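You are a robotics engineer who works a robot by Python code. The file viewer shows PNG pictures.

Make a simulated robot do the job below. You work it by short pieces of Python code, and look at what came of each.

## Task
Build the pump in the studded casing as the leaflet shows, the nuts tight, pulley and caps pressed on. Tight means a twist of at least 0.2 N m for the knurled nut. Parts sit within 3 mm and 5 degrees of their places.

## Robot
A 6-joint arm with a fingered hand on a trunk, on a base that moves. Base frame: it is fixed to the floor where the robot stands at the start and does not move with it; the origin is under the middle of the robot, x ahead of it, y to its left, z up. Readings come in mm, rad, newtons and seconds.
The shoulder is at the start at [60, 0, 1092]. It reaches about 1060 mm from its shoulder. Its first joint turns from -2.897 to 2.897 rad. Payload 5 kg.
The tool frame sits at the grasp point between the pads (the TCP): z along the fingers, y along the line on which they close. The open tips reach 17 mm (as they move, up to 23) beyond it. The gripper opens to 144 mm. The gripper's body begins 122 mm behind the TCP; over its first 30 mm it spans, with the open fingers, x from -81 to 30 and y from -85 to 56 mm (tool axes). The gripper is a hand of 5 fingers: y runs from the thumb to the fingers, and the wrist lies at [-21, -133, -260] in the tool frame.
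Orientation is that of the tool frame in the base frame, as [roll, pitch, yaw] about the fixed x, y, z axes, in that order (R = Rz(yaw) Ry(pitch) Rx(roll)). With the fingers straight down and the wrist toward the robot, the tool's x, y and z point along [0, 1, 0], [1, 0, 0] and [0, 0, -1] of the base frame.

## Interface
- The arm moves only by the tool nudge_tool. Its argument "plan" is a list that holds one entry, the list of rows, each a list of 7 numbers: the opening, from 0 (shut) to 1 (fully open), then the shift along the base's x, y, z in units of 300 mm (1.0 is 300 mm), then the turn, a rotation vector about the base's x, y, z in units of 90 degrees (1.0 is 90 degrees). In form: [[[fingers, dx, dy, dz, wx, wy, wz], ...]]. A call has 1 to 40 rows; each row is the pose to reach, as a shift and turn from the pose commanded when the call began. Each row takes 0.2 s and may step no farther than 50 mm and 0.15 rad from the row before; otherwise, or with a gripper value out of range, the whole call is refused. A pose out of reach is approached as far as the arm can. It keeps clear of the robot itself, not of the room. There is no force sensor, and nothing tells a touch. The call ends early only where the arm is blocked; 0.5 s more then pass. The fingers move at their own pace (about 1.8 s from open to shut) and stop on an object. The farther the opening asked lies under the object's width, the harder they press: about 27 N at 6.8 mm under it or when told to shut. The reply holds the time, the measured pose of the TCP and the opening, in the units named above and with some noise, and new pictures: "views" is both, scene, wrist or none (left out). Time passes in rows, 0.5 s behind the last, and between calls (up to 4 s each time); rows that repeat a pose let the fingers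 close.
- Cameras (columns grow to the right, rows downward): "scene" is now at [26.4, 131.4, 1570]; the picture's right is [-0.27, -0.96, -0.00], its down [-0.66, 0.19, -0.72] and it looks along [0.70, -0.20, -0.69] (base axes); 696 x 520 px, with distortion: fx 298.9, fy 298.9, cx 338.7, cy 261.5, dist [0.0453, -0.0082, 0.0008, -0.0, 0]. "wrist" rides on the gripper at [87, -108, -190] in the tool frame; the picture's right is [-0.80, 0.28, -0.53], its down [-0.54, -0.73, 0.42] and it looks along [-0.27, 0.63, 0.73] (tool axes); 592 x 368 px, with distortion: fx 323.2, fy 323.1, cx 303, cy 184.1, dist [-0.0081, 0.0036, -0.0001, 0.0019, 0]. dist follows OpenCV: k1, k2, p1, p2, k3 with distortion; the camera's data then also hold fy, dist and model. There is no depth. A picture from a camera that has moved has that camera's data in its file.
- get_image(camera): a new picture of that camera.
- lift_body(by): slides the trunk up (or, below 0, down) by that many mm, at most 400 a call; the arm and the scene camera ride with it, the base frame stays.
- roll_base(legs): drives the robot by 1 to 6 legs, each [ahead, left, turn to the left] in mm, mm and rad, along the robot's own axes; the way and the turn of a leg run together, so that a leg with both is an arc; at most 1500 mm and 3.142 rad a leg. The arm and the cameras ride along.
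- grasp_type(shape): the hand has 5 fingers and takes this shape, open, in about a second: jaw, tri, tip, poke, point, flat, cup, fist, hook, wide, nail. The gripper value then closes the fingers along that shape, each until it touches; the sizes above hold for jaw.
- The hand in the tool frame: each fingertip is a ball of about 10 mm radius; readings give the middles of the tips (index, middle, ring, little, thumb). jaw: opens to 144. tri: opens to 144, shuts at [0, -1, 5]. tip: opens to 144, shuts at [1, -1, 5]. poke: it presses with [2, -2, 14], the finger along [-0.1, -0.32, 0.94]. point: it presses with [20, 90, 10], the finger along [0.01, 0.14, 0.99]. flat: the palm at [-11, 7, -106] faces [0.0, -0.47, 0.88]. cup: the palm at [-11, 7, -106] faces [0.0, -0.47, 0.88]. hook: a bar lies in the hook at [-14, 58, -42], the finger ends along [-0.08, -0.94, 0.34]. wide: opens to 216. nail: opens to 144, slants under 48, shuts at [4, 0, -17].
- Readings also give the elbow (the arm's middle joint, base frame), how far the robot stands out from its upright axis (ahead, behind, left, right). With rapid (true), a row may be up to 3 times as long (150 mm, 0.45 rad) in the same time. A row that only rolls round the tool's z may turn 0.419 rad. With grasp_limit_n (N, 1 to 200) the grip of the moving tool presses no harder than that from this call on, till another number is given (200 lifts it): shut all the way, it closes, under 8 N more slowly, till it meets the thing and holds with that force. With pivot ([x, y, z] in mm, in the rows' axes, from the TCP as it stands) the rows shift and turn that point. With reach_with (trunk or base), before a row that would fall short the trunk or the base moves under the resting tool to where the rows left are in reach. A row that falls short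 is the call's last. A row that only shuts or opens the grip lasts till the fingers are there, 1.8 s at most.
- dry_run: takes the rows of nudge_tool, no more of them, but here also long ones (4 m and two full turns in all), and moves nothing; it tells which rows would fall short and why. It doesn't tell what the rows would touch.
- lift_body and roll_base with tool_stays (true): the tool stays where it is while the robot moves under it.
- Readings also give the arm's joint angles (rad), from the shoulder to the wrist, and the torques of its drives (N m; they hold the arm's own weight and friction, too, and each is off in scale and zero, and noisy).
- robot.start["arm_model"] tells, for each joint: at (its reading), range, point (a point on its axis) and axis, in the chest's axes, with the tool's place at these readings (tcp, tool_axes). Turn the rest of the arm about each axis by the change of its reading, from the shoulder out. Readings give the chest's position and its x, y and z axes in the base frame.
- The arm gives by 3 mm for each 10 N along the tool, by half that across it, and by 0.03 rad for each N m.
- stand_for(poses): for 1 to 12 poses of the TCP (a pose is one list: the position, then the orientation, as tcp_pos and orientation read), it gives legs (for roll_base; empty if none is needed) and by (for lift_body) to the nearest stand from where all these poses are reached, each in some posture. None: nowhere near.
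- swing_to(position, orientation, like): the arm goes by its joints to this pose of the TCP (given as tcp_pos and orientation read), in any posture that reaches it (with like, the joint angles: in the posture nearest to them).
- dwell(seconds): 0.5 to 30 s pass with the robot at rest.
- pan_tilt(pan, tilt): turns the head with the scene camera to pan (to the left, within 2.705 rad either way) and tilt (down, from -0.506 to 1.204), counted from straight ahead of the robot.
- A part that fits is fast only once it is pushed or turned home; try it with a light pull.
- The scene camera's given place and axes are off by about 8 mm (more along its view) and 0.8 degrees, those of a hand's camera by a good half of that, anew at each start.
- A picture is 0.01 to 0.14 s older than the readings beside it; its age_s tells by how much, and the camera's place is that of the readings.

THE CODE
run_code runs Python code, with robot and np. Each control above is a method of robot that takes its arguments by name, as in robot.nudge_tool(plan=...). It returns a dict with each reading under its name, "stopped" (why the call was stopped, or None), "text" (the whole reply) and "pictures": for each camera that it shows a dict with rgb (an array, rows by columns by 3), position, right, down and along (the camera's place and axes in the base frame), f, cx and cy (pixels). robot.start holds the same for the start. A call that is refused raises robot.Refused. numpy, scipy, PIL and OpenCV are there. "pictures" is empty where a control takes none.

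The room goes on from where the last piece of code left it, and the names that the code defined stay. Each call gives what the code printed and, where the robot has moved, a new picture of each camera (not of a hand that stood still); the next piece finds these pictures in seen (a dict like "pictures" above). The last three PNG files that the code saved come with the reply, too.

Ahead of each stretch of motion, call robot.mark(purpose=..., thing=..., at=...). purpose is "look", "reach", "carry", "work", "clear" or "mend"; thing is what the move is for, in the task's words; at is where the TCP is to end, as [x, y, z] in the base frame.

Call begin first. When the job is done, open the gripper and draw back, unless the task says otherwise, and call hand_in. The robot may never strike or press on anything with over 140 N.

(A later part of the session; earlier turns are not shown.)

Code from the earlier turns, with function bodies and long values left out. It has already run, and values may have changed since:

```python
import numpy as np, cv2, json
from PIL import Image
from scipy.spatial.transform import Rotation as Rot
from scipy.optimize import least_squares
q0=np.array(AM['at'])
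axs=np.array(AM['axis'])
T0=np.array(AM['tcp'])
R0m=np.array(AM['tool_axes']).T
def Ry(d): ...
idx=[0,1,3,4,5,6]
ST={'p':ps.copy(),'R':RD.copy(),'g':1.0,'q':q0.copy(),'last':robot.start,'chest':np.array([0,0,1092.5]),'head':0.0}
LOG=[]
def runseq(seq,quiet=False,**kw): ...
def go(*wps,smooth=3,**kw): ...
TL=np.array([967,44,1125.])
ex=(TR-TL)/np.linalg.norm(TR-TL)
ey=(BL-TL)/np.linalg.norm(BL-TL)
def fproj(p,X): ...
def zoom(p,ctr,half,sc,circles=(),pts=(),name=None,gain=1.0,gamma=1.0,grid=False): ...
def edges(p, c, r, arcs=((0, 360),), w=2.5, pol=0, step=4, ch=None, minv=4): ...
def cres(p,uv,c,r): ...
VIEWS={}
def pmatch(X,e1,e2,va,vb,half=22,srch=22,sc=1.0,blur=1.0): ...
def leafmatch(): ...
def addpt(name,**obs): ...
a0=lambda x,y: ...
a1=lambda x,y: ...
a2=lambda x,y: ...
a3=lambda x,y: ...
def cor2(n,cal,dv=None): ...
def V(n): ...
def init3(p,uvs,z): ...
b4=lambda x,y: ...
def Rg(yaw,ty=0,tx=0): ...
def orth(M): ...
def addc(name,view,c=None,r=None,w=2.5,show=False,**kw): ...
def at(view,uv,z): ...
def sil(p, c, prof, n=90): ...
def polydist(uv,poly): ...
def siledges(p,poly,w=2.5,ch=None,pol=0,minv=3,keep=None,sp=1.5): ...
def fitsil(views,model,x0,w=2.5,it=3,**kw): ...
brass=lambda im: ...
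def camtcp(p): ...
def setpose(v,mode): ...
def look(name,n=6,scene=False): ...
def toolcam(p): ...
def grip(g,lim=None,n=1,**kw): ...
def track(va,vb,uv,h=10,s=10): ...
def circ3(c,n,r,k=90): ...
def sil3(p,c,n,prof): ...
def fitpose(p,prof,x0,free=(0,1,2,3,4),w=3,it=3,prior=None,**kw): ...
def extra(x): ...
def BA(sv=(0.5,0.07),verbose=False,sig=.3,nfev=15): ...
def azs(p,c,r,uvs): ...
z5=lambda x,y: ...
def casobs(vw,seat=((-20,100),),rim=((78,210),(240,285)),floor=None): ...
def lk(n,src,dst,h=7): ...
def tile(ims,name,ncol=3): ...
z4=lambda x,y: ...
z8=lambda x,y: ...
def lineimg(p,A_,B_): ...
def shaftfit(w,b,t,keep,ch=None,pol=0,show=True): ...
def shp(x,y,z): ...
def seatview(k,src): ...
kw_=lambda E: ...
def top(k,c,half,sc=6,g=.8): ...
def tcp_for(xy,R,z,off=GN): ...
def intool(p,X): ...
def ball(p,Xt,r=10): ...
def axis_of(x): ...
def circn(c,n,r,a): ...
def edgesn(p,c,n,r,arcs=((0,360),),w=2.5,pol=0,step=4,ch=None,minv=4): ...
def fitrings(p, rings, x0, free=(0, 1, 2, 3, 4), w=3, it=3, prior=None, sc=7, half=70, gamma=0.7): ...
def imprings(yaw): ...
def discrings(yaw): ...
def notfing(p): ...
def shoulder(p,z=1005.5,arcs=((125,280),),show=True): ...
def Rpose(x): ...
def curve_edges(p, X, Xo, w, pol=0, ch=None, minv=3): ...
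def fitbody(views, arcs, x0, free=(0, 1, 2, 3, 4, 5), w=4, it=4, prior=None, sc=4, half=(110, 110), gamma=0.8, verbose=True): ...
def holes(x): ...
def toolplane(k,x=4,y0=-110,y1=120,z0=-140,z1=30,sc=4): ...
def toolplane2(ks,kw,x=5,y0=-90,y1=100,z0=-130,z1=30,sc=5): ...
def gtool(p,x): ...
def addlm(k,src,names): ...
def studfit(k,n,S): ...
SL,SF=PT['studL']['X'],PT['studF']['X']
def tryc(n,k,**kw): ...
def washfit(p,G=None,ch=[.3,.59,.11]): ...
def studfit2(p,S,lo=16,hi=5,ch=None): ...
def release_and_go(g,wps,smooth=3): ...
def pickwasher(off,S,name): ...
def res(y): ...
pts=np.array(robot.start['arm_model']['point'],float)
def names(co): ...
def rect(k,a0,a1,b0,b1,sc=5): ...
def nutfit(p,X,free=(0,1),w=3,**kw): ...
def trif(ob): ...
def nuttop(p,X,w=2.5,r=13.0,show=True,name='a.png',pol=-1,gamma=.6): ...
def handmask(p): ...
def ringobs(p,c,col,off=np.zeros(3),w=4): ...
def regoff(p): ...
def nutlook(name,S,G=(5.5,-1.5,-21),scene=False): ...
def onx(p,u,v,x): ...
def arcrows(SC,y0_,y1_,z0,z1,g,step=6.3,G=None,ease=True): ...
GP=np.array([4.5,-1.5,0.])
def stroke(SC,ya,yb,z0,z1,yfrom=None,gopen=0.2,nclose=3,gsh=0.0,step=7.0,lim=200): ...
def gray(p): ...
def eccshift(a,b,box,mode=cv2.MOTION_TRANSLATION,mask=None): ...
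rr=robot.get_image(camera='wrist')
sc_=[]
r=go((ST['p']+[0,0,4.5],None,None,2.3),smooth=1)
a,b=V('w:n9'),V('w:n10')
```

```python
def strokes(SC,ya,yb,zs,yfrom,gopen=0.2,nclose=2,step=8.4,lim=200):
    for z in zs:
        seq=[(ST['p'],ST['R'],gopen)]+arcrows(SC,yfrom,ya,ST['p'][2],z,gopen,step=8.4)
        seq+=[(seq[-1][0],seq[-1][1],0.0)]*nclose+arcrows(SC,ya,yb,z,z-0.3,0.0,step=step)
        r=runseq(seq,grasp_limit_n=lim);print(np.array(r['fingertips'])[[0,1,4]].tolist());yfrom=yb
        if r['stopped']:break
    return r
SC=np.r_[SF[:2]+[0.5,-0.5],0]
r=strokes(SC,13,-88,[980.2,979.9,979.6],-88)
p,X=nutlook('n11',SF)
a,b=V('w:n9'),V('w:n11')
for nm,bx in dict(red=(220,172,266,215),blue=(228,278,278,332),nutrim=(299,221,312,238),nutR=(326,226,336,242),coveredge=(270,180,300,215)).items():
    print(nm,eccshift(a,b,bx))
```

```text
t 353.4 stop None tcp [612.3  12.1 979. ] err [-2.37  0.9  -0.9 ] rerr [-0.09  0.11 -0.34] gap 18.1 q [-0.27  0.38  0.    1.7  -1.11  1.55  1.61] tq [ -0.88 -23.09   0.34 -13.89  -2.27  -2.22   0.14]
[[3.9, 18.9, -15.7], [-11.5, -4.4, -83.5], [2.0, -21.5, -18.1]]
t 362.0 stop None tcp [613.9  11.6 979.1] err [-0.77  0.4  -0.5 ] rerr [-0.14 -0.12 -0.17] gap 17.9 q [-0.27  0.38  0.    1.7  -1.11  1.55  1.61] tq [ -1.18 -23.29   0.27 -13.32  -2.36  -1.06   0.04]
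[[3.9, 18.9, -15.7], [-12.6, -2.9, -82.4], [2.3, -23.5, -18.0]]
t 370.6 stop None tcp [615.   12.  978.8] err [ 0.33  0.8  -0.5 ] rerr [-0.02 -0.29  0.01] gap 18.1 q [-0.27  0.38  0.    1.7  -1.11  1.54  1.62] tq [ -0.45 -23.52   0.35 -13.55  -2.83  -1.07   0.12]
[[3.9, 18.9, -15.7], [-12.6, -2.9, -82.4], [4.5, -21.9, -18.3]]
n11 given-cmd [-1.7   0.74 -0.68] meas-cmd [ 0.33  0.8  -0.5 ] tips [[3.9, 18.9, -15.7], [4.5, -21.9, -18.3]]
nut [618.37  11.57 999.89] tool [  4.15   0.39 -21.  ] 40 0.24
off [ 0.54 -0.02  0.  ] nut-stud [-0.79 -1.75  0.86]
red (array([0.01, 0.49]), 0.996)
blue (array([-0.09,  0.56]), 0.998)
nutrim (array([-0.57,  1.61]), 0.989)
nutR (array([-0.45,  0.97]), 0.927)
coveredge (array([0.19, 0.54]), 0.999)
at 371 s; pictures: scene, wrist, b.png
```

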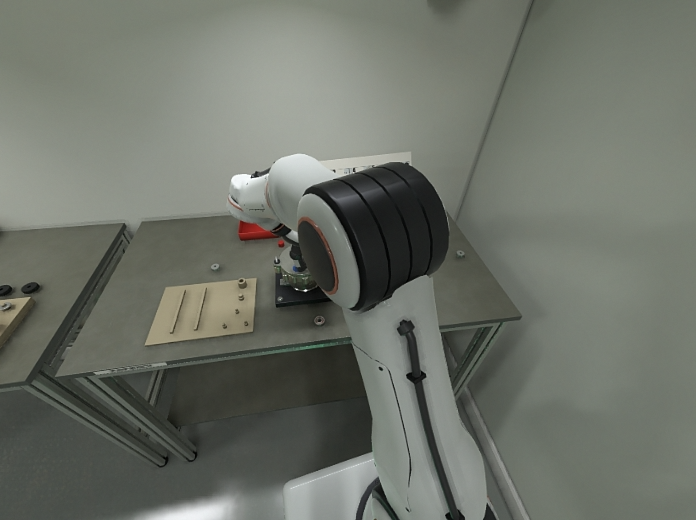

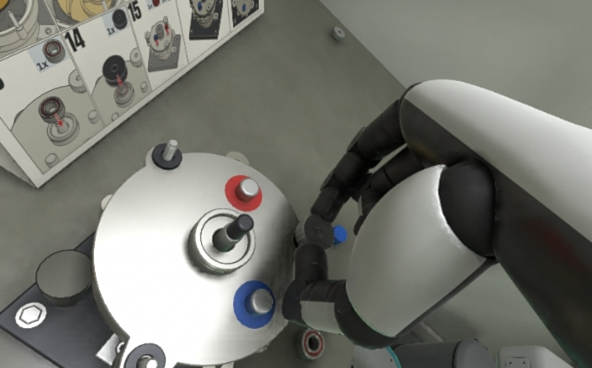

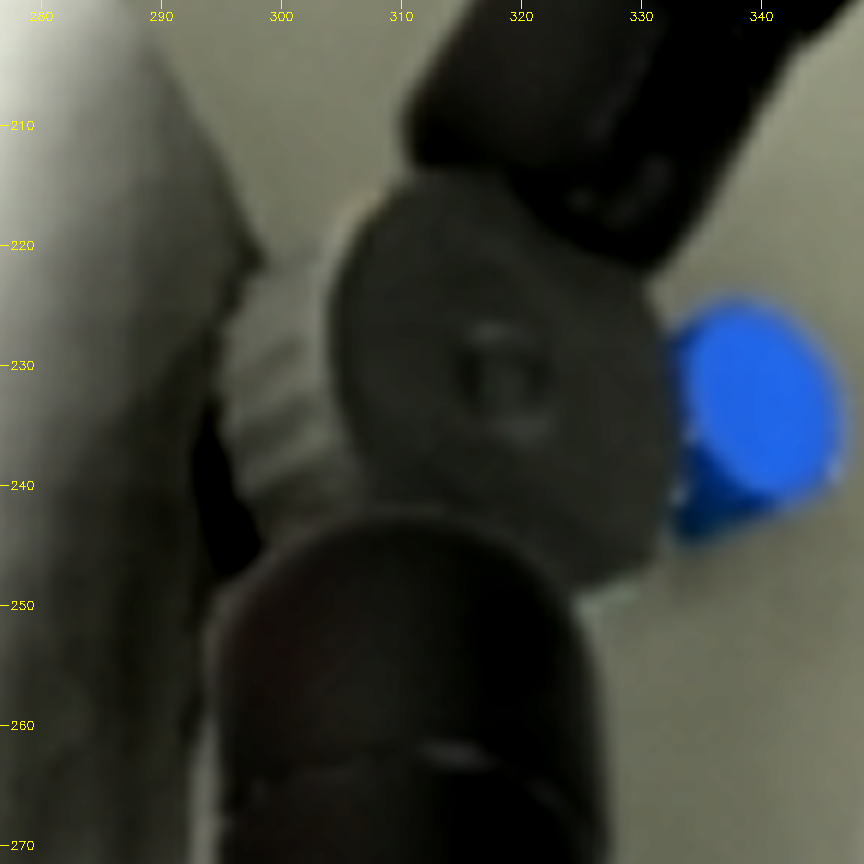

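```python
def yawlist(y0_,y1_,smax=12.,smin=8.,sing=0.):
    ys=np.linspace(y0_,y1_,400);st=np.clip(smin+(abs(ys-sing)-10)*0.2,smin,smax);s=np.r_[0,np.cumsum(abs(np.diff(ys))/st[1:])]
    n=max(1,int(np.ceil(s[-1]-0.2)));v=np.r_[.55,np.ones(n-1),.45];t=np.cumsum(v)/v.sum()*s[-1]
    return np.interp(t,s,ys)
def arc2(SC,y0_,y1_,z0,z1,g,**kw):
    out=[]
    for y_ in yawlist(y0_,y1_,**kw):
        R_=Rg(y_);s_=(y_-y0_)/(y1_-y0_);out.append((np.r_[SC[:2],z0+(z1-z0)*s_]-R_@GP,R_,g))
    return out
def strokes2(SC,ya,yb,zs,yfrom,gopen=0.2,gsh=0.08,nclose=1,**kw):
    for z in zs:
        seq=[(ST['p'],ST['R'],gopen)]+arc2(SC,yfrom,ya,ST['p'][2],z,gopen,**kw)
        seq+=[(seq[-1][0],seq[-1][1],gsh)]*nclose+arc2(SC,ya,yb,z,z-0.28,gsh,**kw)
        r=runseq(seq,grasp_limit_n=200,rapid=True);print(len(seq),np.array(r['fingertips'])[[0,1,4]].tolist());yfrom=yb
        if r['stopped']:break
    return r
print(yawlist(13,-88).round(1))
SC=np.r_[SF[:2]+[0.3,-0.2],0]
r=strokes2(SC,13,-88,[979.4,979.1],-88)
p,X=nutlook('n12',SF)
def cmp(a,b):
    a,b=V('w:'+a),V('w:'+b)
    for nm,bx in dict(nutrim=(299,221,312,238),nutR=(326,226,336,242),coveredge=(270,180,300,215),blue=(228,278,278,332)).items(): print(nm,eccshift(a,b,bx))
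cmp('n11','n12')
```

```text
[  8.6   0.9  -6.9 -15.  -24.7 -36.1 -47.8 -59.4 -71.1 -82.8 -88. ]
t 377.4 stop None tcp [614.4  11.8 979.8] err [-0.07  0.3   0.68] rerr [-0.42 -0.42  0.06] gap 18.6 q [-0.27  0.38  0.    1.7  -1.11  1.54  1.62] tq [  0.26 -23.93   0.28 -13.13  -2.61  -0.57   0.09]
24 [[3.9, 18.9, -15.7], [-12.6, -2.9, -82.4], [2.7, -21.7, -18.0]]
t 384.3 stop None tcp [613.   11.7 979. ] err [-1.47  0.2   0.18] rerr [ 0.1  -0.11  0.01] gap 19.1 q [-0.27  0.38  0.    1.7  -1.1   1.54  1.61] tq [ -0.72 -23.08   0.37 -13.49  -2.61  -1.93   0.13]
24 [[3.9, 18.9, -15.7], [-12.6, -2.9, -82.4], [1.6, -22.1, -18.3]]
n12 given-cmd [-1.55  0.28 -0.2 ] meas-cmd [-1.47  0.2   0.18] tips [[3.9, 18.9, -15.7], [1.6, -22.1, -18.3]]
nut [618.92  11.65 999.86] tool [  5.63   0.2  -21.  ] 37 0.24
off [ 1.07 -0.44  0.  ] nut-stud [-0.77 -1.27  0.83]
nutrim (array([-1.69, -2.21]), 0.974)
nutR (array([-1.55, -1.42]), 0.941)
coveredge (array([-0.35, -0.55]), 0.998)
blue (array([-1.87, -1.25]), 0.995)
at 384 s; pictures: scene, wrist, b.png
```

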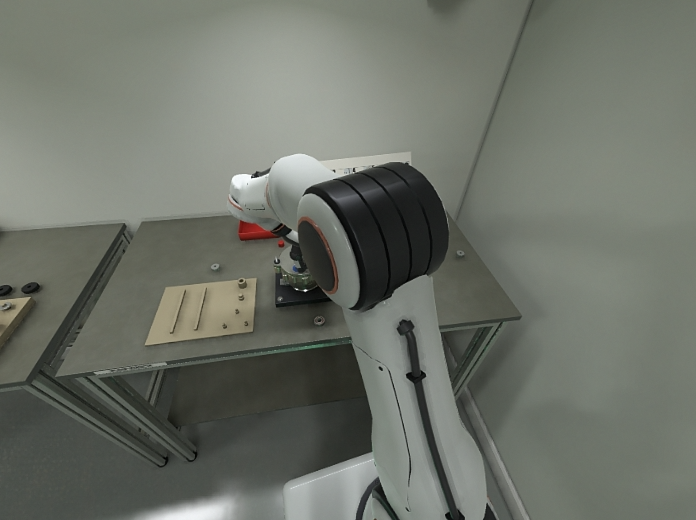

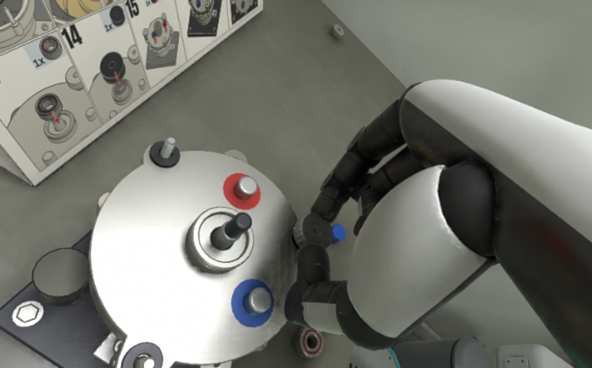

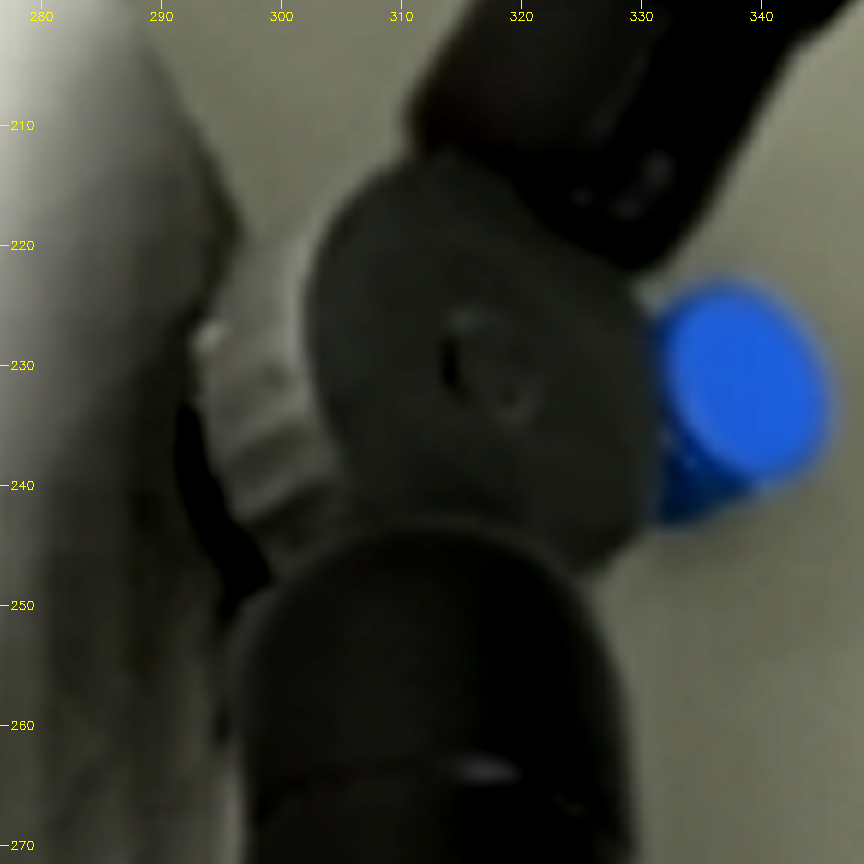

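```python
def chain(q):
    R=np.eye(3);t=np.zeros(3);J=[];A=[];Rs=[]
    for i in range(7):
        J.append(R@pts[i]+t)
        if i==2: A.append(np.zeros(3));Rs.append(R);continue
        a=axs[i]/np.linalg.norm(axs[i]);A.append(R@a);Ri=Rot.from_rotvec(a*(q[i]-q0[i])).as_matrix()
        t=R@(pts[i]-Ri@pts[i])+t;R=R@Ri;Rs.append(R)
    return np.array(J),np.array(A),Rs,R@T0+t,R@R0m
def feats(q,i):
    J,A,Rs,tp,tR=chain(q);f=[1.]
    for k in idx:
        if k>=i and k>0: f+=list(np.cross([0,0,1.],A[i])@Rs[k])
    return np.array(f)
DD=[r_ for r_ in LOG if 'joint torques' in r_ and r_['time']<330.]
print(len(DD),sum(r_['shape']=='nail' for r_ in DD))
GM={}
for i in idx:
    F=np.array([feats(r_['joint angles'],i) for r_ in DD]);y=np.array([r_['joint torques'][i] for r_ in DD]);wt=np.array([1. if r_['shape']=='nail' else .5 for r_ in DD])
    w_=wt.copy()
    for it in range(15):
        b=np.linalg.solve((F*w_[:,None]).T@F+1e-4*np.eye(F.shape[1]),(F*w_[:,None]).T@y);e=y-F@b;sg=1.48*np.median(abs(e));w_=wt/(1+(e/(2*sg))**2)
    GM[i]=(b,sg);print(i,round(sg,3),e[-14:].round(2))
def wrench(r_,G=(4.5,-1.5,-16),verbose=True):
    q=r_['joint angles'];J,A,Rs,tp,tR=chain(q);c=tp+tR@np.array(G)
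    e=np.array([r_['joint torques'][i]-feats(q,i)@GM[i][0] for i in idx]);sg=np.array([GM[i][1] for i in idx])
    Jm=np.array([np.r_[tR.T@np.cross(A[i],c-J[i])/1000,tR.T@A[i]] for i in idx])
    Pm=np.diag([1/30,1/30,1/30,1/.06,1/.03,1/2.])
    H=np.vstack([Jm/sg[:,None],Pm]);C=np.linalg.inv(H.T@H);wv=C@H.T@np.r_[e/sg,np.zeros(6)]
    if verbose: print('t',r_['time'],'hand exerts F(tool)',wv[:3].round(1),'Tz %.2f +-%.2f'%(wv[5],np.sqrt(C[5,5])),'res',((e-Jm@wv)/sg).round(1))
    return wv
for r_ in LOG:
    if r_['time']>322: wrench(r_)
```

```text
154 102
0 0.268 [-0.35  0.03 -0.14  0.12  0.19  0.21  0.14 -0.05 -0.42 -0.36 -0.13  0.57 -0.04 -0.  ]
1 0.878 [ 0.71 -0.49 -0.35  0.29  0.1  -0.81 -0.34  0.47  0.24  0.25 -0.1   0.6  -0.58 -0.63]
3 0.419 [ 0.14  0.1   0.24 -0.02 -0.17  0.28  0.15 -0.21 -0.32  0.36 -0.08 -0.07  0.   -0.08]
4 0.131 [-0.09 -0.05 -0.06  0.18  0.07 -0.   -0.04  0.03  0.08 -0.01 -0.08 -0.16 -0.04  0.06]
5 0.176 [-0.13  0.17  0.04 -0.26 -0.03 -0.05 -0.07  0.16  0.05 -0.06  0.02  0.15 -0.12 -0.11]
6 0.04 [ 0.02  0.03 -0.01  0.02 -0.01 -0.03  0.03 -0.02 -0.06  0.03 -0.03  0.03  0.03  0.02]
t 322.2 hand exerts F(tool) [-0.1 -0.1 -0.6] Tz -0.04 +-0.05 res [-0.2  0.2  0.1 -0.2  0.1  0.1]
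t 323.6 hand exerts F(tool) [ 0.1  1.  -0.1] Tz 0.01 +-0.05 res [ 0.1  0.6 -0.6  0.1  0.3 -0.1]
t 328.3 hand exerts F(tool) [-0.   0.2 -0.1] Tz 0.03 +-0.06 res [-0.3 -0.6  0.3 -0.5 -0.4  0.2]
t 329.7 hand exerts F(tool) [-0.   0.2 -0.3] Tz 0.02 +-0.06 res [-0.  -0.5  0.4  0.2 -0.3 -0. ]
t 330.9 hand exerts F(tool) [-0.3  0.3 -0.4] Tz -0.01 +-0.06 res [ 0.2  0.   0.1  0.5  0.  -0.1]
t 331.8 hand exerts F(tool) [-0.5  2.   2.3] Tz 0.01 +-0.06 res [-0.1 -0.4  0.3 -0.  -0.3  0. ]
t 335.4 hand exerts F(tool) [ 1.  -0.9  3.1] Tz 0.00 +-0.05 res [ 0.3  0.1 -0.5  0.3  0.  -0.1]
t 344.3 hand exerts F(tool) [ 3.8 -1.2  3.4] Tz -0.03 +-0.05 res [ 0.7 -0.3 -0.7  0.8 -0.2 -0.2]
t 344.9 hand exerts F(tool) [ 2.9 -0.5 -3. ] Tz -0.09 +-0.05 res [ 0.2  0.7 -0.8  0.2  0.2 -0.1]
t 353.4 hand exerts F(tool) [ 8.6 -2.2  4.8] Tz -0.12 +-0.05 res [ 1.1 -1.3 -0.5  1.2 -0.7 -0.3]
t 362.0 hand exerts F(tool) [ 3.8 -2.3  0.9] Tz -0.08 +-0.05 res [-0.   0.3 -0.2 -0.1  0.1 -0. ]
t 370.6 hand exerts F(tool) [ 4.2 -0.9  0. ] Tz -0.06 +-0.05 res [-0.3  0.5  0.1 -0.4  0.2  0.1]
t 377.4 hand exerts F(tool) [ 2.  -0.2 -0.5] Tz 0.01 +-0.05 res [ 0.6  0.1 -0.8  0.6 -0.  -0.2]
t 384.3 hand exerts F(tool) [ 7.5 -1.4  3.5] Tz -0.13 +-0.05 res [ 0.1 -0.8  0.4  0.2 -0.3  0. ]
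at 384 s; pictures: none, as the robot has not moved
```

```python
GP=np.array([3.4,-1.9,0.])
def strokes2(SC,ya,yb,zs,yfrom,gopen=0.2,gsh=0.08,nclose=1,tstop=0.2,**kw):
    for z in zs:
        seq=[(ST['p'],ST['R'],gopen)]+arc2(SC,yfrom,ya,ST['p'][2],z,gopen,**kw)
        seq+=[(seq[-1][0],seq[-1][1],gsh)]*nclose+arc2(SC,ya,yb,z,z-0.28,gsh,**kw)
        r=runseq(seq,quiet=True,grasp_limit_n=200,rapid=True);print('err',(np.array(r['tcp_pos'])-ST['p']).round(1),'gap',r['finger_gap'],np.array(r['fingertips'])[[0,4]].tolist());yfrom=yb
        wv=wrench(r)
        if r['stopped'] or wv[5]>tstop or abs(wv[:3]).max()>14:break
    return r
r=strokes2(SC,13,-88,[978.8,978.5],-88,smax=11)
p,X=nutlook('n13',SF);cmp('n11','n13')
```

```text
err [-0.8  0.6 -0.1] gap 18.6 [[3.9, 18.9, -15.7], [1.6, -22.1, -18.3]]
t 391.4 hand exerts F(tool) [1.5 0.4 0.9] Tz -0.03 +-0.05 res [-0.   0.4 -0.2 -0.1  0.2 -0. ]
err [-0.9  0.6 -0. ] gap 18.4 [[3.9, 18.9, -15.7], [2.3, -22.3, -16.8]]
t 398.4 hand exerts F(tool) [-2.  -0.  -1.4] Tz 0.07 +-0.05 res [ 0.5  1.8 -1.8  0.4  0.7 -0.3]
n13 given-cmd [ 1.02  0.2  -0.06] meas-cmd [-0.89  0.57 -0.02] tips [[3.9, 18.9, -15.7], [2.3, -22.3, -16.8]]
nut [618.51  11.47 999.19] tool [  3.02   0.12 -21.  ] 41 0.38
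off [ 0.33 -0.13  0.  ] nut-stud [-0.44 -1.76  0.17]
nutrim (array([1.42, 0.73]), 0.991)
nutR (array([ 0.54, -0.09]), 0.947)
coveredge (array([-0.24, -1.67]), 0.997)
blue (array([2.17, 1.1 ]), 0.993)
at 398 s; pictures: scene, wrist, b.png
```

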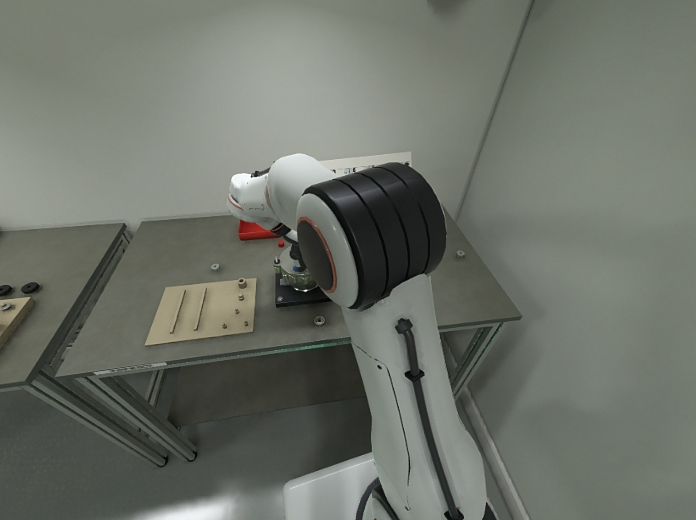

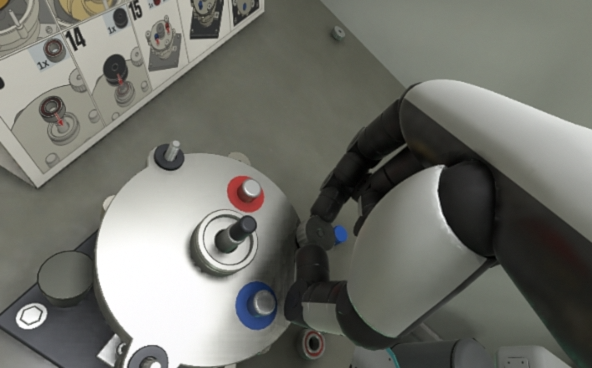

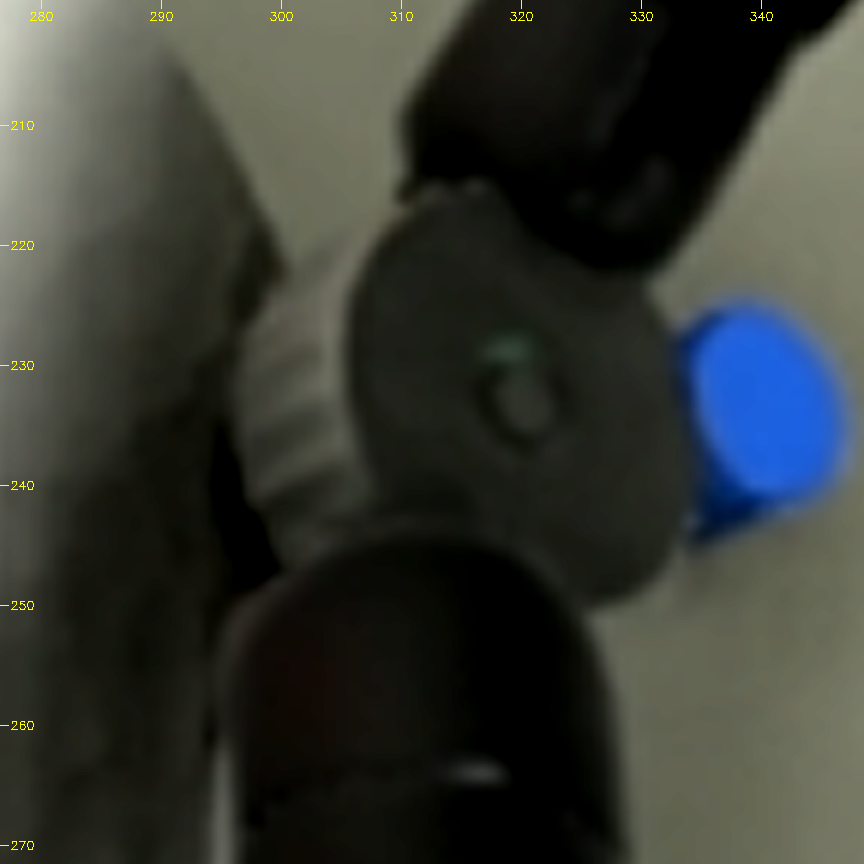

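```python
def nutz(k,S,z0=1000.,verbose=True):
    w_=V('w:'+k);o=regoff(w_);o=np.zeros(3) if o is None else o;X=np.r_[S[:2],z0]+o;rr_=12.2
    for i in range(3):
        E=edges(w_,X,rr_,w=2.5 if i==0 else 1.5,pol=1,ch=[.3,.59,.11],minv=2.5);E=E[notfing(w_)(E)]
        def un(y): return np.r_[S[:2]+o[:2]+y[2:4],y[0]],y[1]
        s=least_squares(lambda y:np.r_[cres(w_,E,*un(y)),y[2:4]*3,(y[1]-12.2)*1.],[X[2],rr_,0,0],loss='cauchy',f_scale=.25);X,rr_=un(s.x)
    if verbose: print(k,s.x.round(2),len(E),round(np.median(abs(s.fun)),2),'tcpz',w_['tp'][2].round(1))
    return X
for k in ['n8','n9','n10','n11','n12','n13']: nutz(k,SF)
```

```text
n8 [1002.13   12.35   -0.09    0.04] 43 0.1 tcpz 980.1
n9 [1002.14   12.38   -0.1     0.03] 38 0.11 tcpz 979.2
n10 [1002.52   12.36    0.02   -0.01] 43 0.13 tcpz 981.1
n11 [1001.28   12.38   -0.03    0.02] 39 0.12 tcpz 978.9
n12 [1001.25   12.66   -0.09    0.03] 37 0.13 tcpz 978.8
n13 [1000.29   12.33    0.12   -0.03] 39 0.12 tcpz 978.2
at 398 s; pictures: none, as the robot has not moved
```

```python
GP=np.array([3.6,-1.9,0.])
r=strokes2(SC,13,-88,[978.3,978.0],-88,smax=11,tstop=0.15)
p,X=nutlook('n14',SF);nutz('n14',SF)
```

```text
err [-0.8  0.9 -1. ] gap 19.4 [[5.1, 18.0, -17.2], [3.2, -22.1, -19.1]]
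t 405.4 hand exerts F(tool) [4.  0.9 1. ] Tz -0.03 +-0.05 res [ 0.4  0.4 -0.8  0.5  0.1 -0.2]
err [-0.9  1.3 -0.2] gap 19.5 [[6.3, 17.6, -16.6], [3.2, -22.6, -19.5]]
t 412.4 hand exerts F(tool) [ 4.6 -0.1  1.1] Tz -0.10 +-0.05 res [-0.2 -0.   0.2 -0.2  0.   0.1]
n14 given-cmd [1.43 0.38 0.51] meas-cmd [-0.89  1.27 -0.22] tips [[6.3, 17.6, -16.6], [3.2, -22.6, -19.5]]
nut [618.34  11.67 998.79] tool [  2.97   0.27 -21.  ] 38 0.32
off [ 0.15 -0.26  0.  ] nut-stud [-0.42 -1.43 -0.24]
n14 [999.74  12.43  -0.01   0.01] 36 0.12 tcpz 977.8
at 412 s; pictures: scene, wrist, b.png
```

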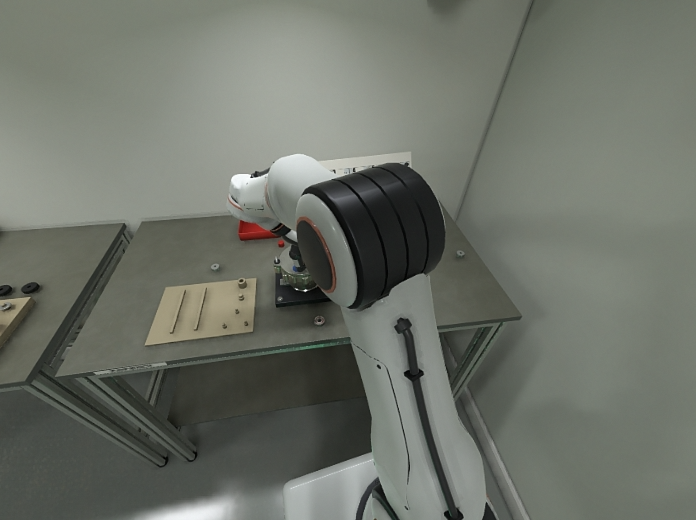

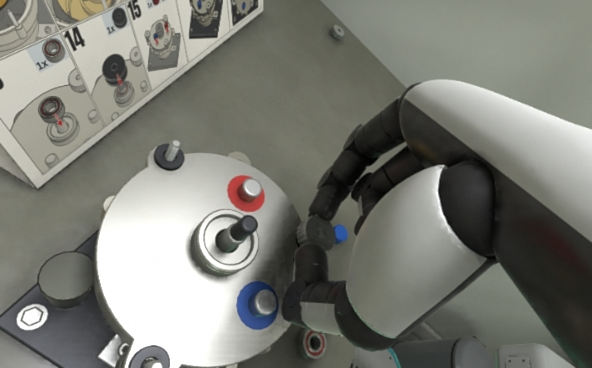

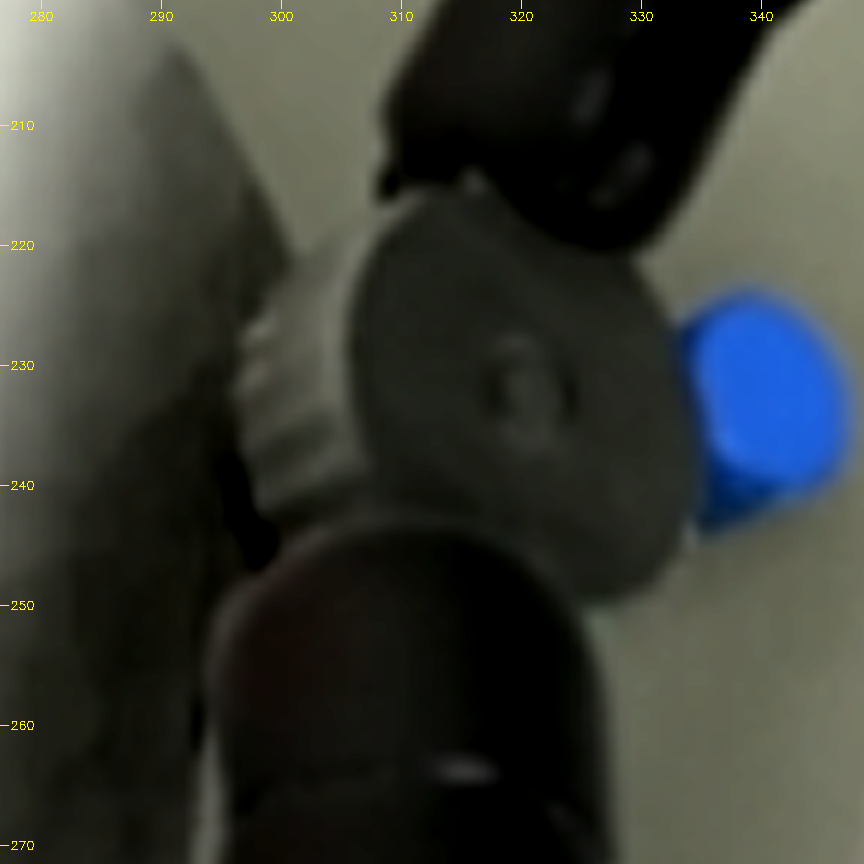

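```python
def strokes2(SC,ya,yb,zs,yfrom,gopen=0.2,gsh=0.08,nclose=1,tstop=0.2,**kw):
    for z in zs:
        seq=[(ST['p'],ST['R'],gopen)]+arc2(SC,yfrom,ya,ST['p'][2],z,gopen,**kw)
        seq+=[(seq[-1][0],seq[-1][1],gsh)]*nclose+arc2(SC,ya,yb,z,z-0.28,gsh,**kw)
        r=runseq(seq,quiet=True,grasp_limit_n=200,rapid=True);yfrom=yb
        wv=wrench(r);tz=wv[5]+0.018*wv[0];print('   err',(np.array(r['tcp_pos'])-ST['p']).round(1),'gap',r['finger_gap'],np.array(r['fingertips'])[[0,4]].tolist(),'Tz corr %.2f'%tz)
        if r['stopped'] or tz>tstop or abs(wv[:3]).max()>14:break
    return r
r=strokes2(SC,13,-88,[977.5,977.2],-88,smax=11,tstop=0.12)
p,X=nutlook('n15',SF);nutz('n15',SF)
```

```text
t 419.0 hand exerts F(tool) [ 2.6  0.9 -0.6] Tz -0.02 +-0.05 res [-0.8  1.   0.2 -0.9  0.5  0.2]
   err [-0.8  1.  -0.1] gap 19.4 [[4.4, 17.5, -16.6], [1.6, -22.0, -17.7]] Tz corr 0.02
t 425.4 hand exerts F(tool) [ 5.  -0.2  2. ] Tz -0.08 +-0.05 res [ 0.8 -1.5  0.1  0.9 -0.7 -0.1]
   err [-1.1 -0.1  0.5] gap 18.5 [[3.6, 17.3, -16.1], [2.9, -22.1, -17.3]] Tz corr 0.01
n15 given-cmd [-0.02  1.76  1.43] meas-cmd [-1.09 -0.13  0.48] tips [[3.6, 17.3, -16.1], [2.9, -22.1, -17.3]]
nut [617.59  11.45 998.61] tool [  2.87   0.35 -21.01] 39 0.32
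off [-0.39 -0.59  0.  ] nut-stud [-0.64 -1.31 -0.42]
n15 [999.8   12.6   -0.02   0.02] 35 0.22 tcpz 977.6
at 425 s; pictures: scene, wrist, b.png
```

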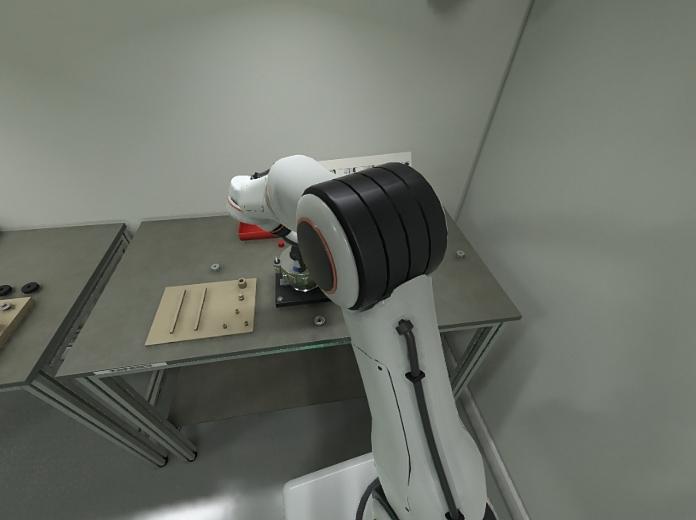

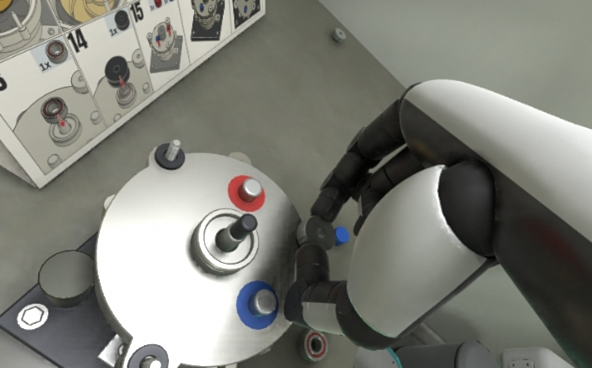

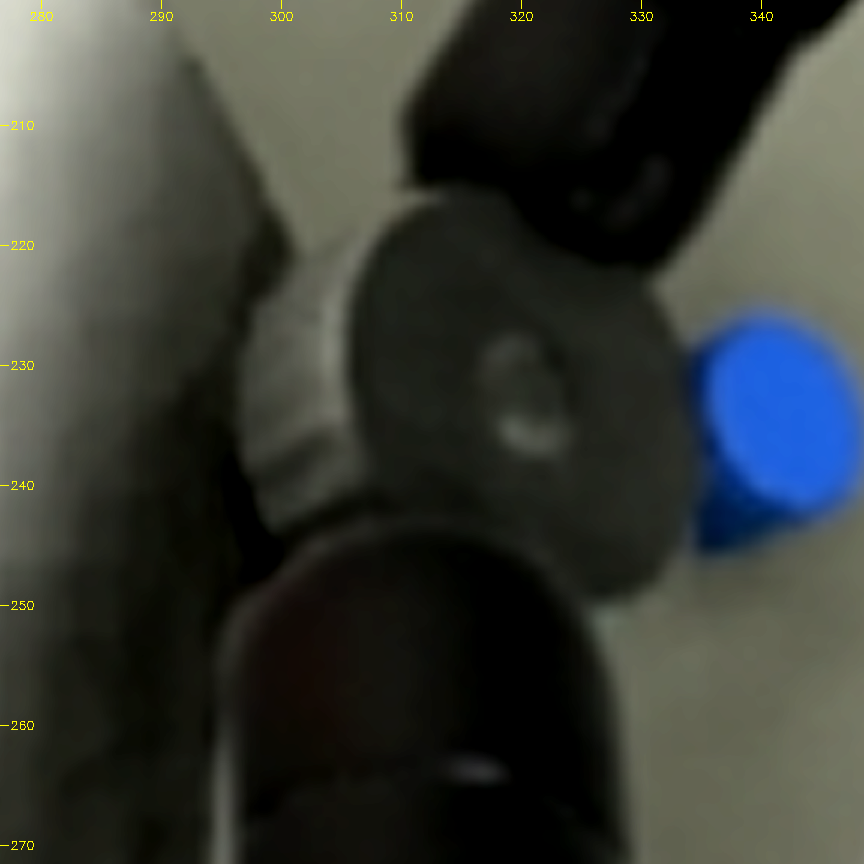

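```python
r=strokes2(SC,13,-82,[977.2],-88,smax=11,tstop=0.12,gsh=0.0,nclose=2)
pa=look('n16',n=12)
r=runseq(arc2(SC,-82,-88,976.9,976.9,0.0));wv=wrench(r);print(r['fingertips'])
pb=look('n17',n=12)
def unwrap(p,X,r=12.8,a0=-120,a1=60,h0=0,h1=11,sc=6):
    # wall of the nut, angle in tool frame (0 = tool +x, towards +y)
    A,Hh_=np.meshgrid(np.radians(np.arange(a0,a1,1/sc)),np.arange(h0,h1,0.05))
    P_=X+(r*np.stack([np.cos(A),np.sin(A),Hh_/r],-1))@p['tR'].T
    uv=fproj(p,P_.reshape(-1,3)).reshape(A.shape+(2,)).astype(np.float32)
    return cv2.remap(p['rgb'],uv[...,0],uv[...,1],cv2.INTER_CUBIC)
ims=[]
for k in ['n13','n14','n15','n16','n17']:
    X=nutz(k,SF);u_=unwrap(V('w:'+k),X,a0=-80,a1=60,sc=7).astype(float);ims.append(np.clip((u_-25)*3,0,255).astype(np.uint8))
Image.fromarray(np.vstack(ims)).save('a.png')
ims=[np.clip((zoom(V('w:'+k),(313,236),28,15,grid=True).astype(float)-25)*2.2,0,255).astype(np.uint8) for k in ('n16','n17')]
Image.fromarray(np.hstack(ims)).save('b.png')
```

```text
t 432.6 hand exerts F(tool) [-4.4 -1.  -0.8] Tz 0.14 +-0.05 res [ 1.   1.3 -2.1  1.1  0.4 -0.5]
   err [-1.1  0.2  0.6] gap 13.6 [[3.7, 14.9, -17.2], [1.6, -19.7, -19.6]] Tz corr 0.06
n16 given-cmd [-1.36 -0.3   0.63] meas-cmd [-1.12  0.23  0.58] tips [[3.7, 14.9, -17.2], [1.6, -19.7, -19.6]]
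t 433.5 stop None tcp [614.2  11.2 977.6] err [-1.19  0.07  0.7 ] rerr [-0.09 -0.06  0.18] gap 13.3 q [-0.27  0.39  0.    1.7  -1.11  1.54  1.61] tq [  0.28 -22.33   0.27 -11.06  -1.73   0.66  -0.05]
t 433.5 hand exerts F(tool) [-2.9 -0.5  0.8] Tz 0.13 +-0.05 res [ 0.8  0.8 -1.5  0.8  0.2 -0.3]
[[5.4, 15.2, -16.6], [-11.6, -3.7, -83.3], [-36.0, -5.8, -94.3], [-51.7, -7.4, -101.1], [1.6, -19.7, -19.6]]
n17 given-cmd [-0.38  1.84 -0.25] meas-cmd [-1.19  0.07  0.7 ] tips [[5.4, 15.2, -16.6], [1.6, -19.7, -19.6]]
n13 [1000.29   12.33    0.12   -0.03] 39 0.12 tcpz 978.2
n14 [999.74  12.43  -0.01   0.01] 36 0.12 tcpz 977.8
n15 [999.8   12.6   -0.02   0.02] 35 0.22 tcpz 977.6
n16 [999.32  12.35   0.07  -0.02] 31 0.1 tcpz 977.4
n17 [999.3   12.53  -0.02   0.02] 27 0.12 tcpz 977.1
at 434 s; pictures: scene, wrist, a.png, b.png
```

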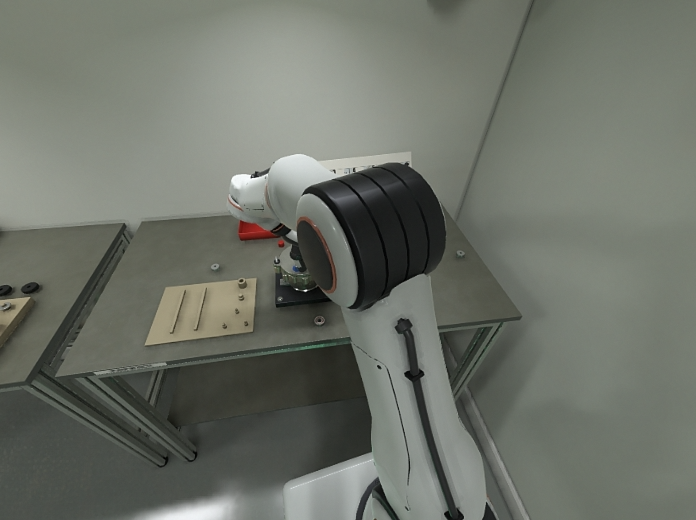

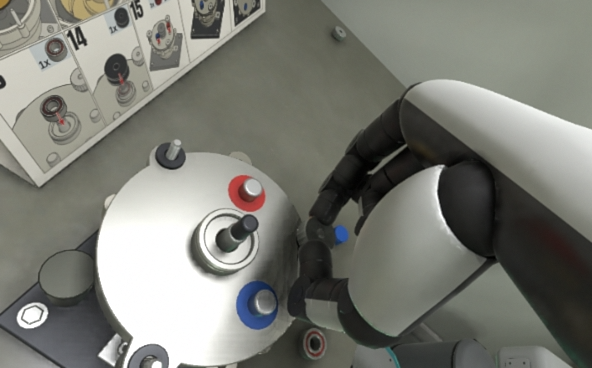

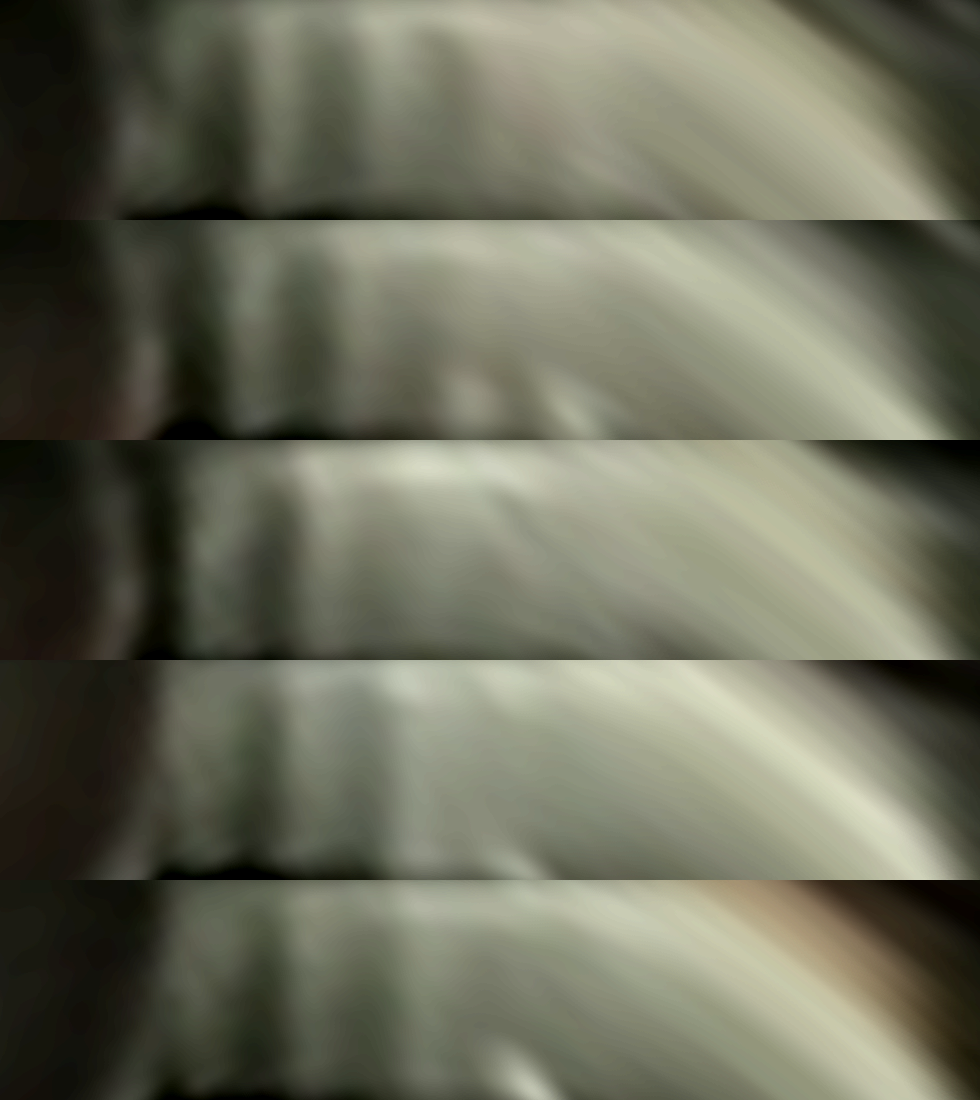

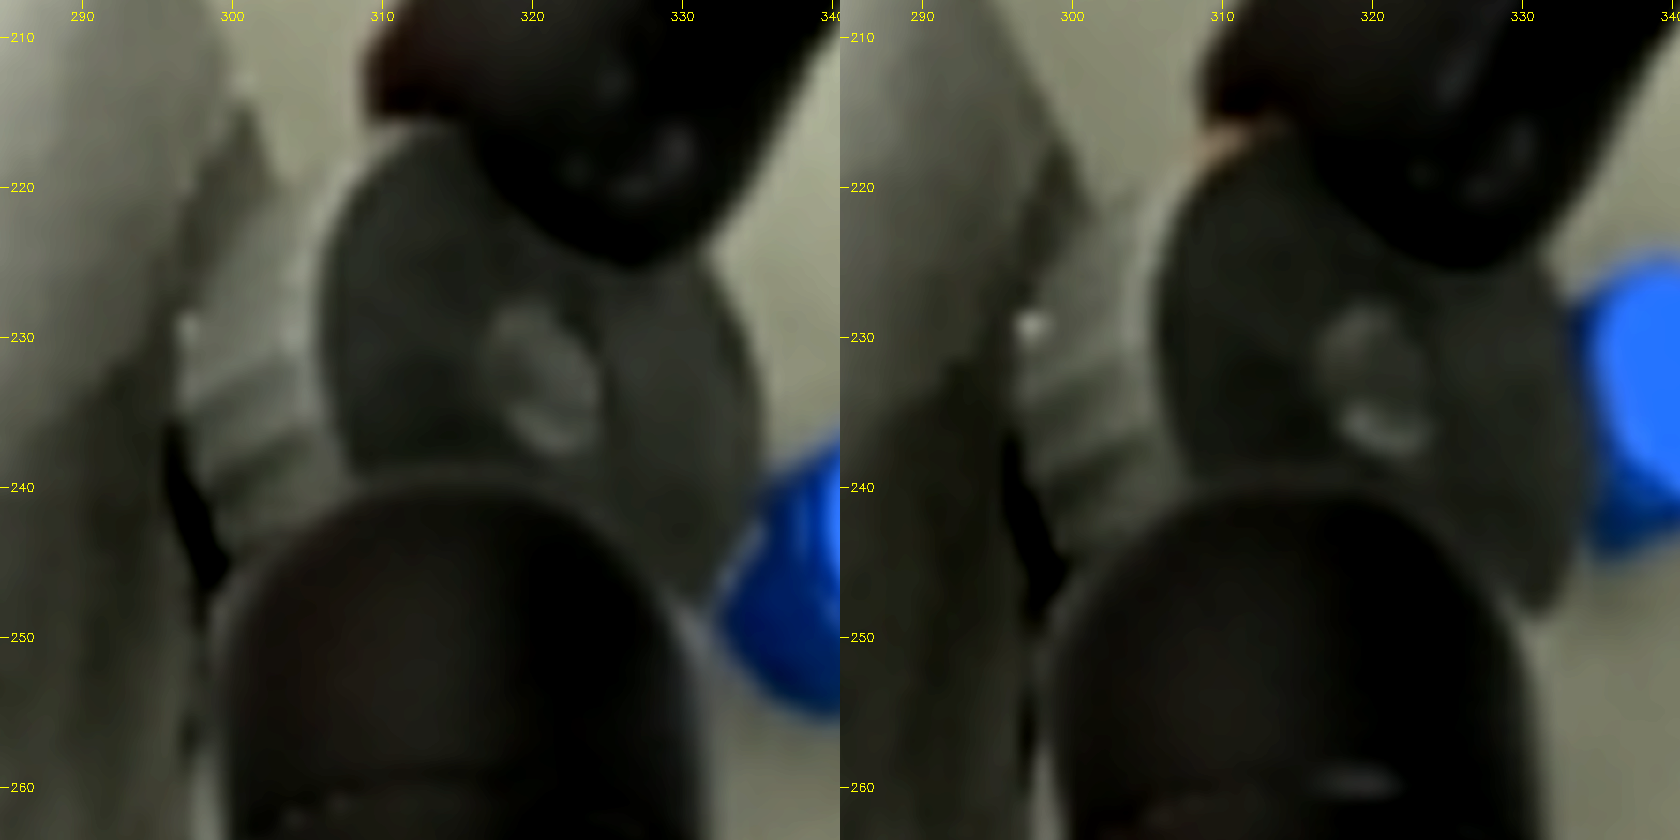

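```python
r=strokes2(SC,13,-88,[976.6,976.3],-88,smax=11,tstop=0.13,gsh=0.06)
p,X=nutlook('n18',SF);nutz('n18',SF)
```

```text
t 440.3 hand exerts F(tool) [ 0.6  3.2 -2.8] Tz -0.04 +-0.05 res [-0.8  1.5 -0.1 -0.9  0.7  0.1]
   err [ 0.2  1.3 -1. ] gap 17.5 [[3.2, 16.5, -18.4], [3.1, -18.1, -18.9]] Tz corr -0.02
t 447.2 hand exerts F(tool) [ 3.4 -0.9  1.5] Tz 0.15 +-0.05 res [-0.3  0.2  0.2 -0.3  0.1  0.1]
   err [-0.6  1.1  0.2] gap 18.5 [[6.6, 18.0, -16.9], [0.3, -21.6, -17.8]] Tz corr 0.21
n18 given-cmd [-0.35  0.92  0.5 ] meas-cmd [-0.59  1.07  0.18] tips [[6.6, 18.0, -16.9], [0.3, -21.6, -17.8]]
nut [621.13   9.38 997.28] tool [  6.12   2.78 -21.  ] 19 0.43
off [-0.42 -0.02  0.  ] nut-stud [ 2.93 -3.95 -1.74]
n18 [998.7   12.41  -0.51   0.01] 33 0.06 tcpz 976.3
at 447 s; pictures: scene, wrist, b.png
```

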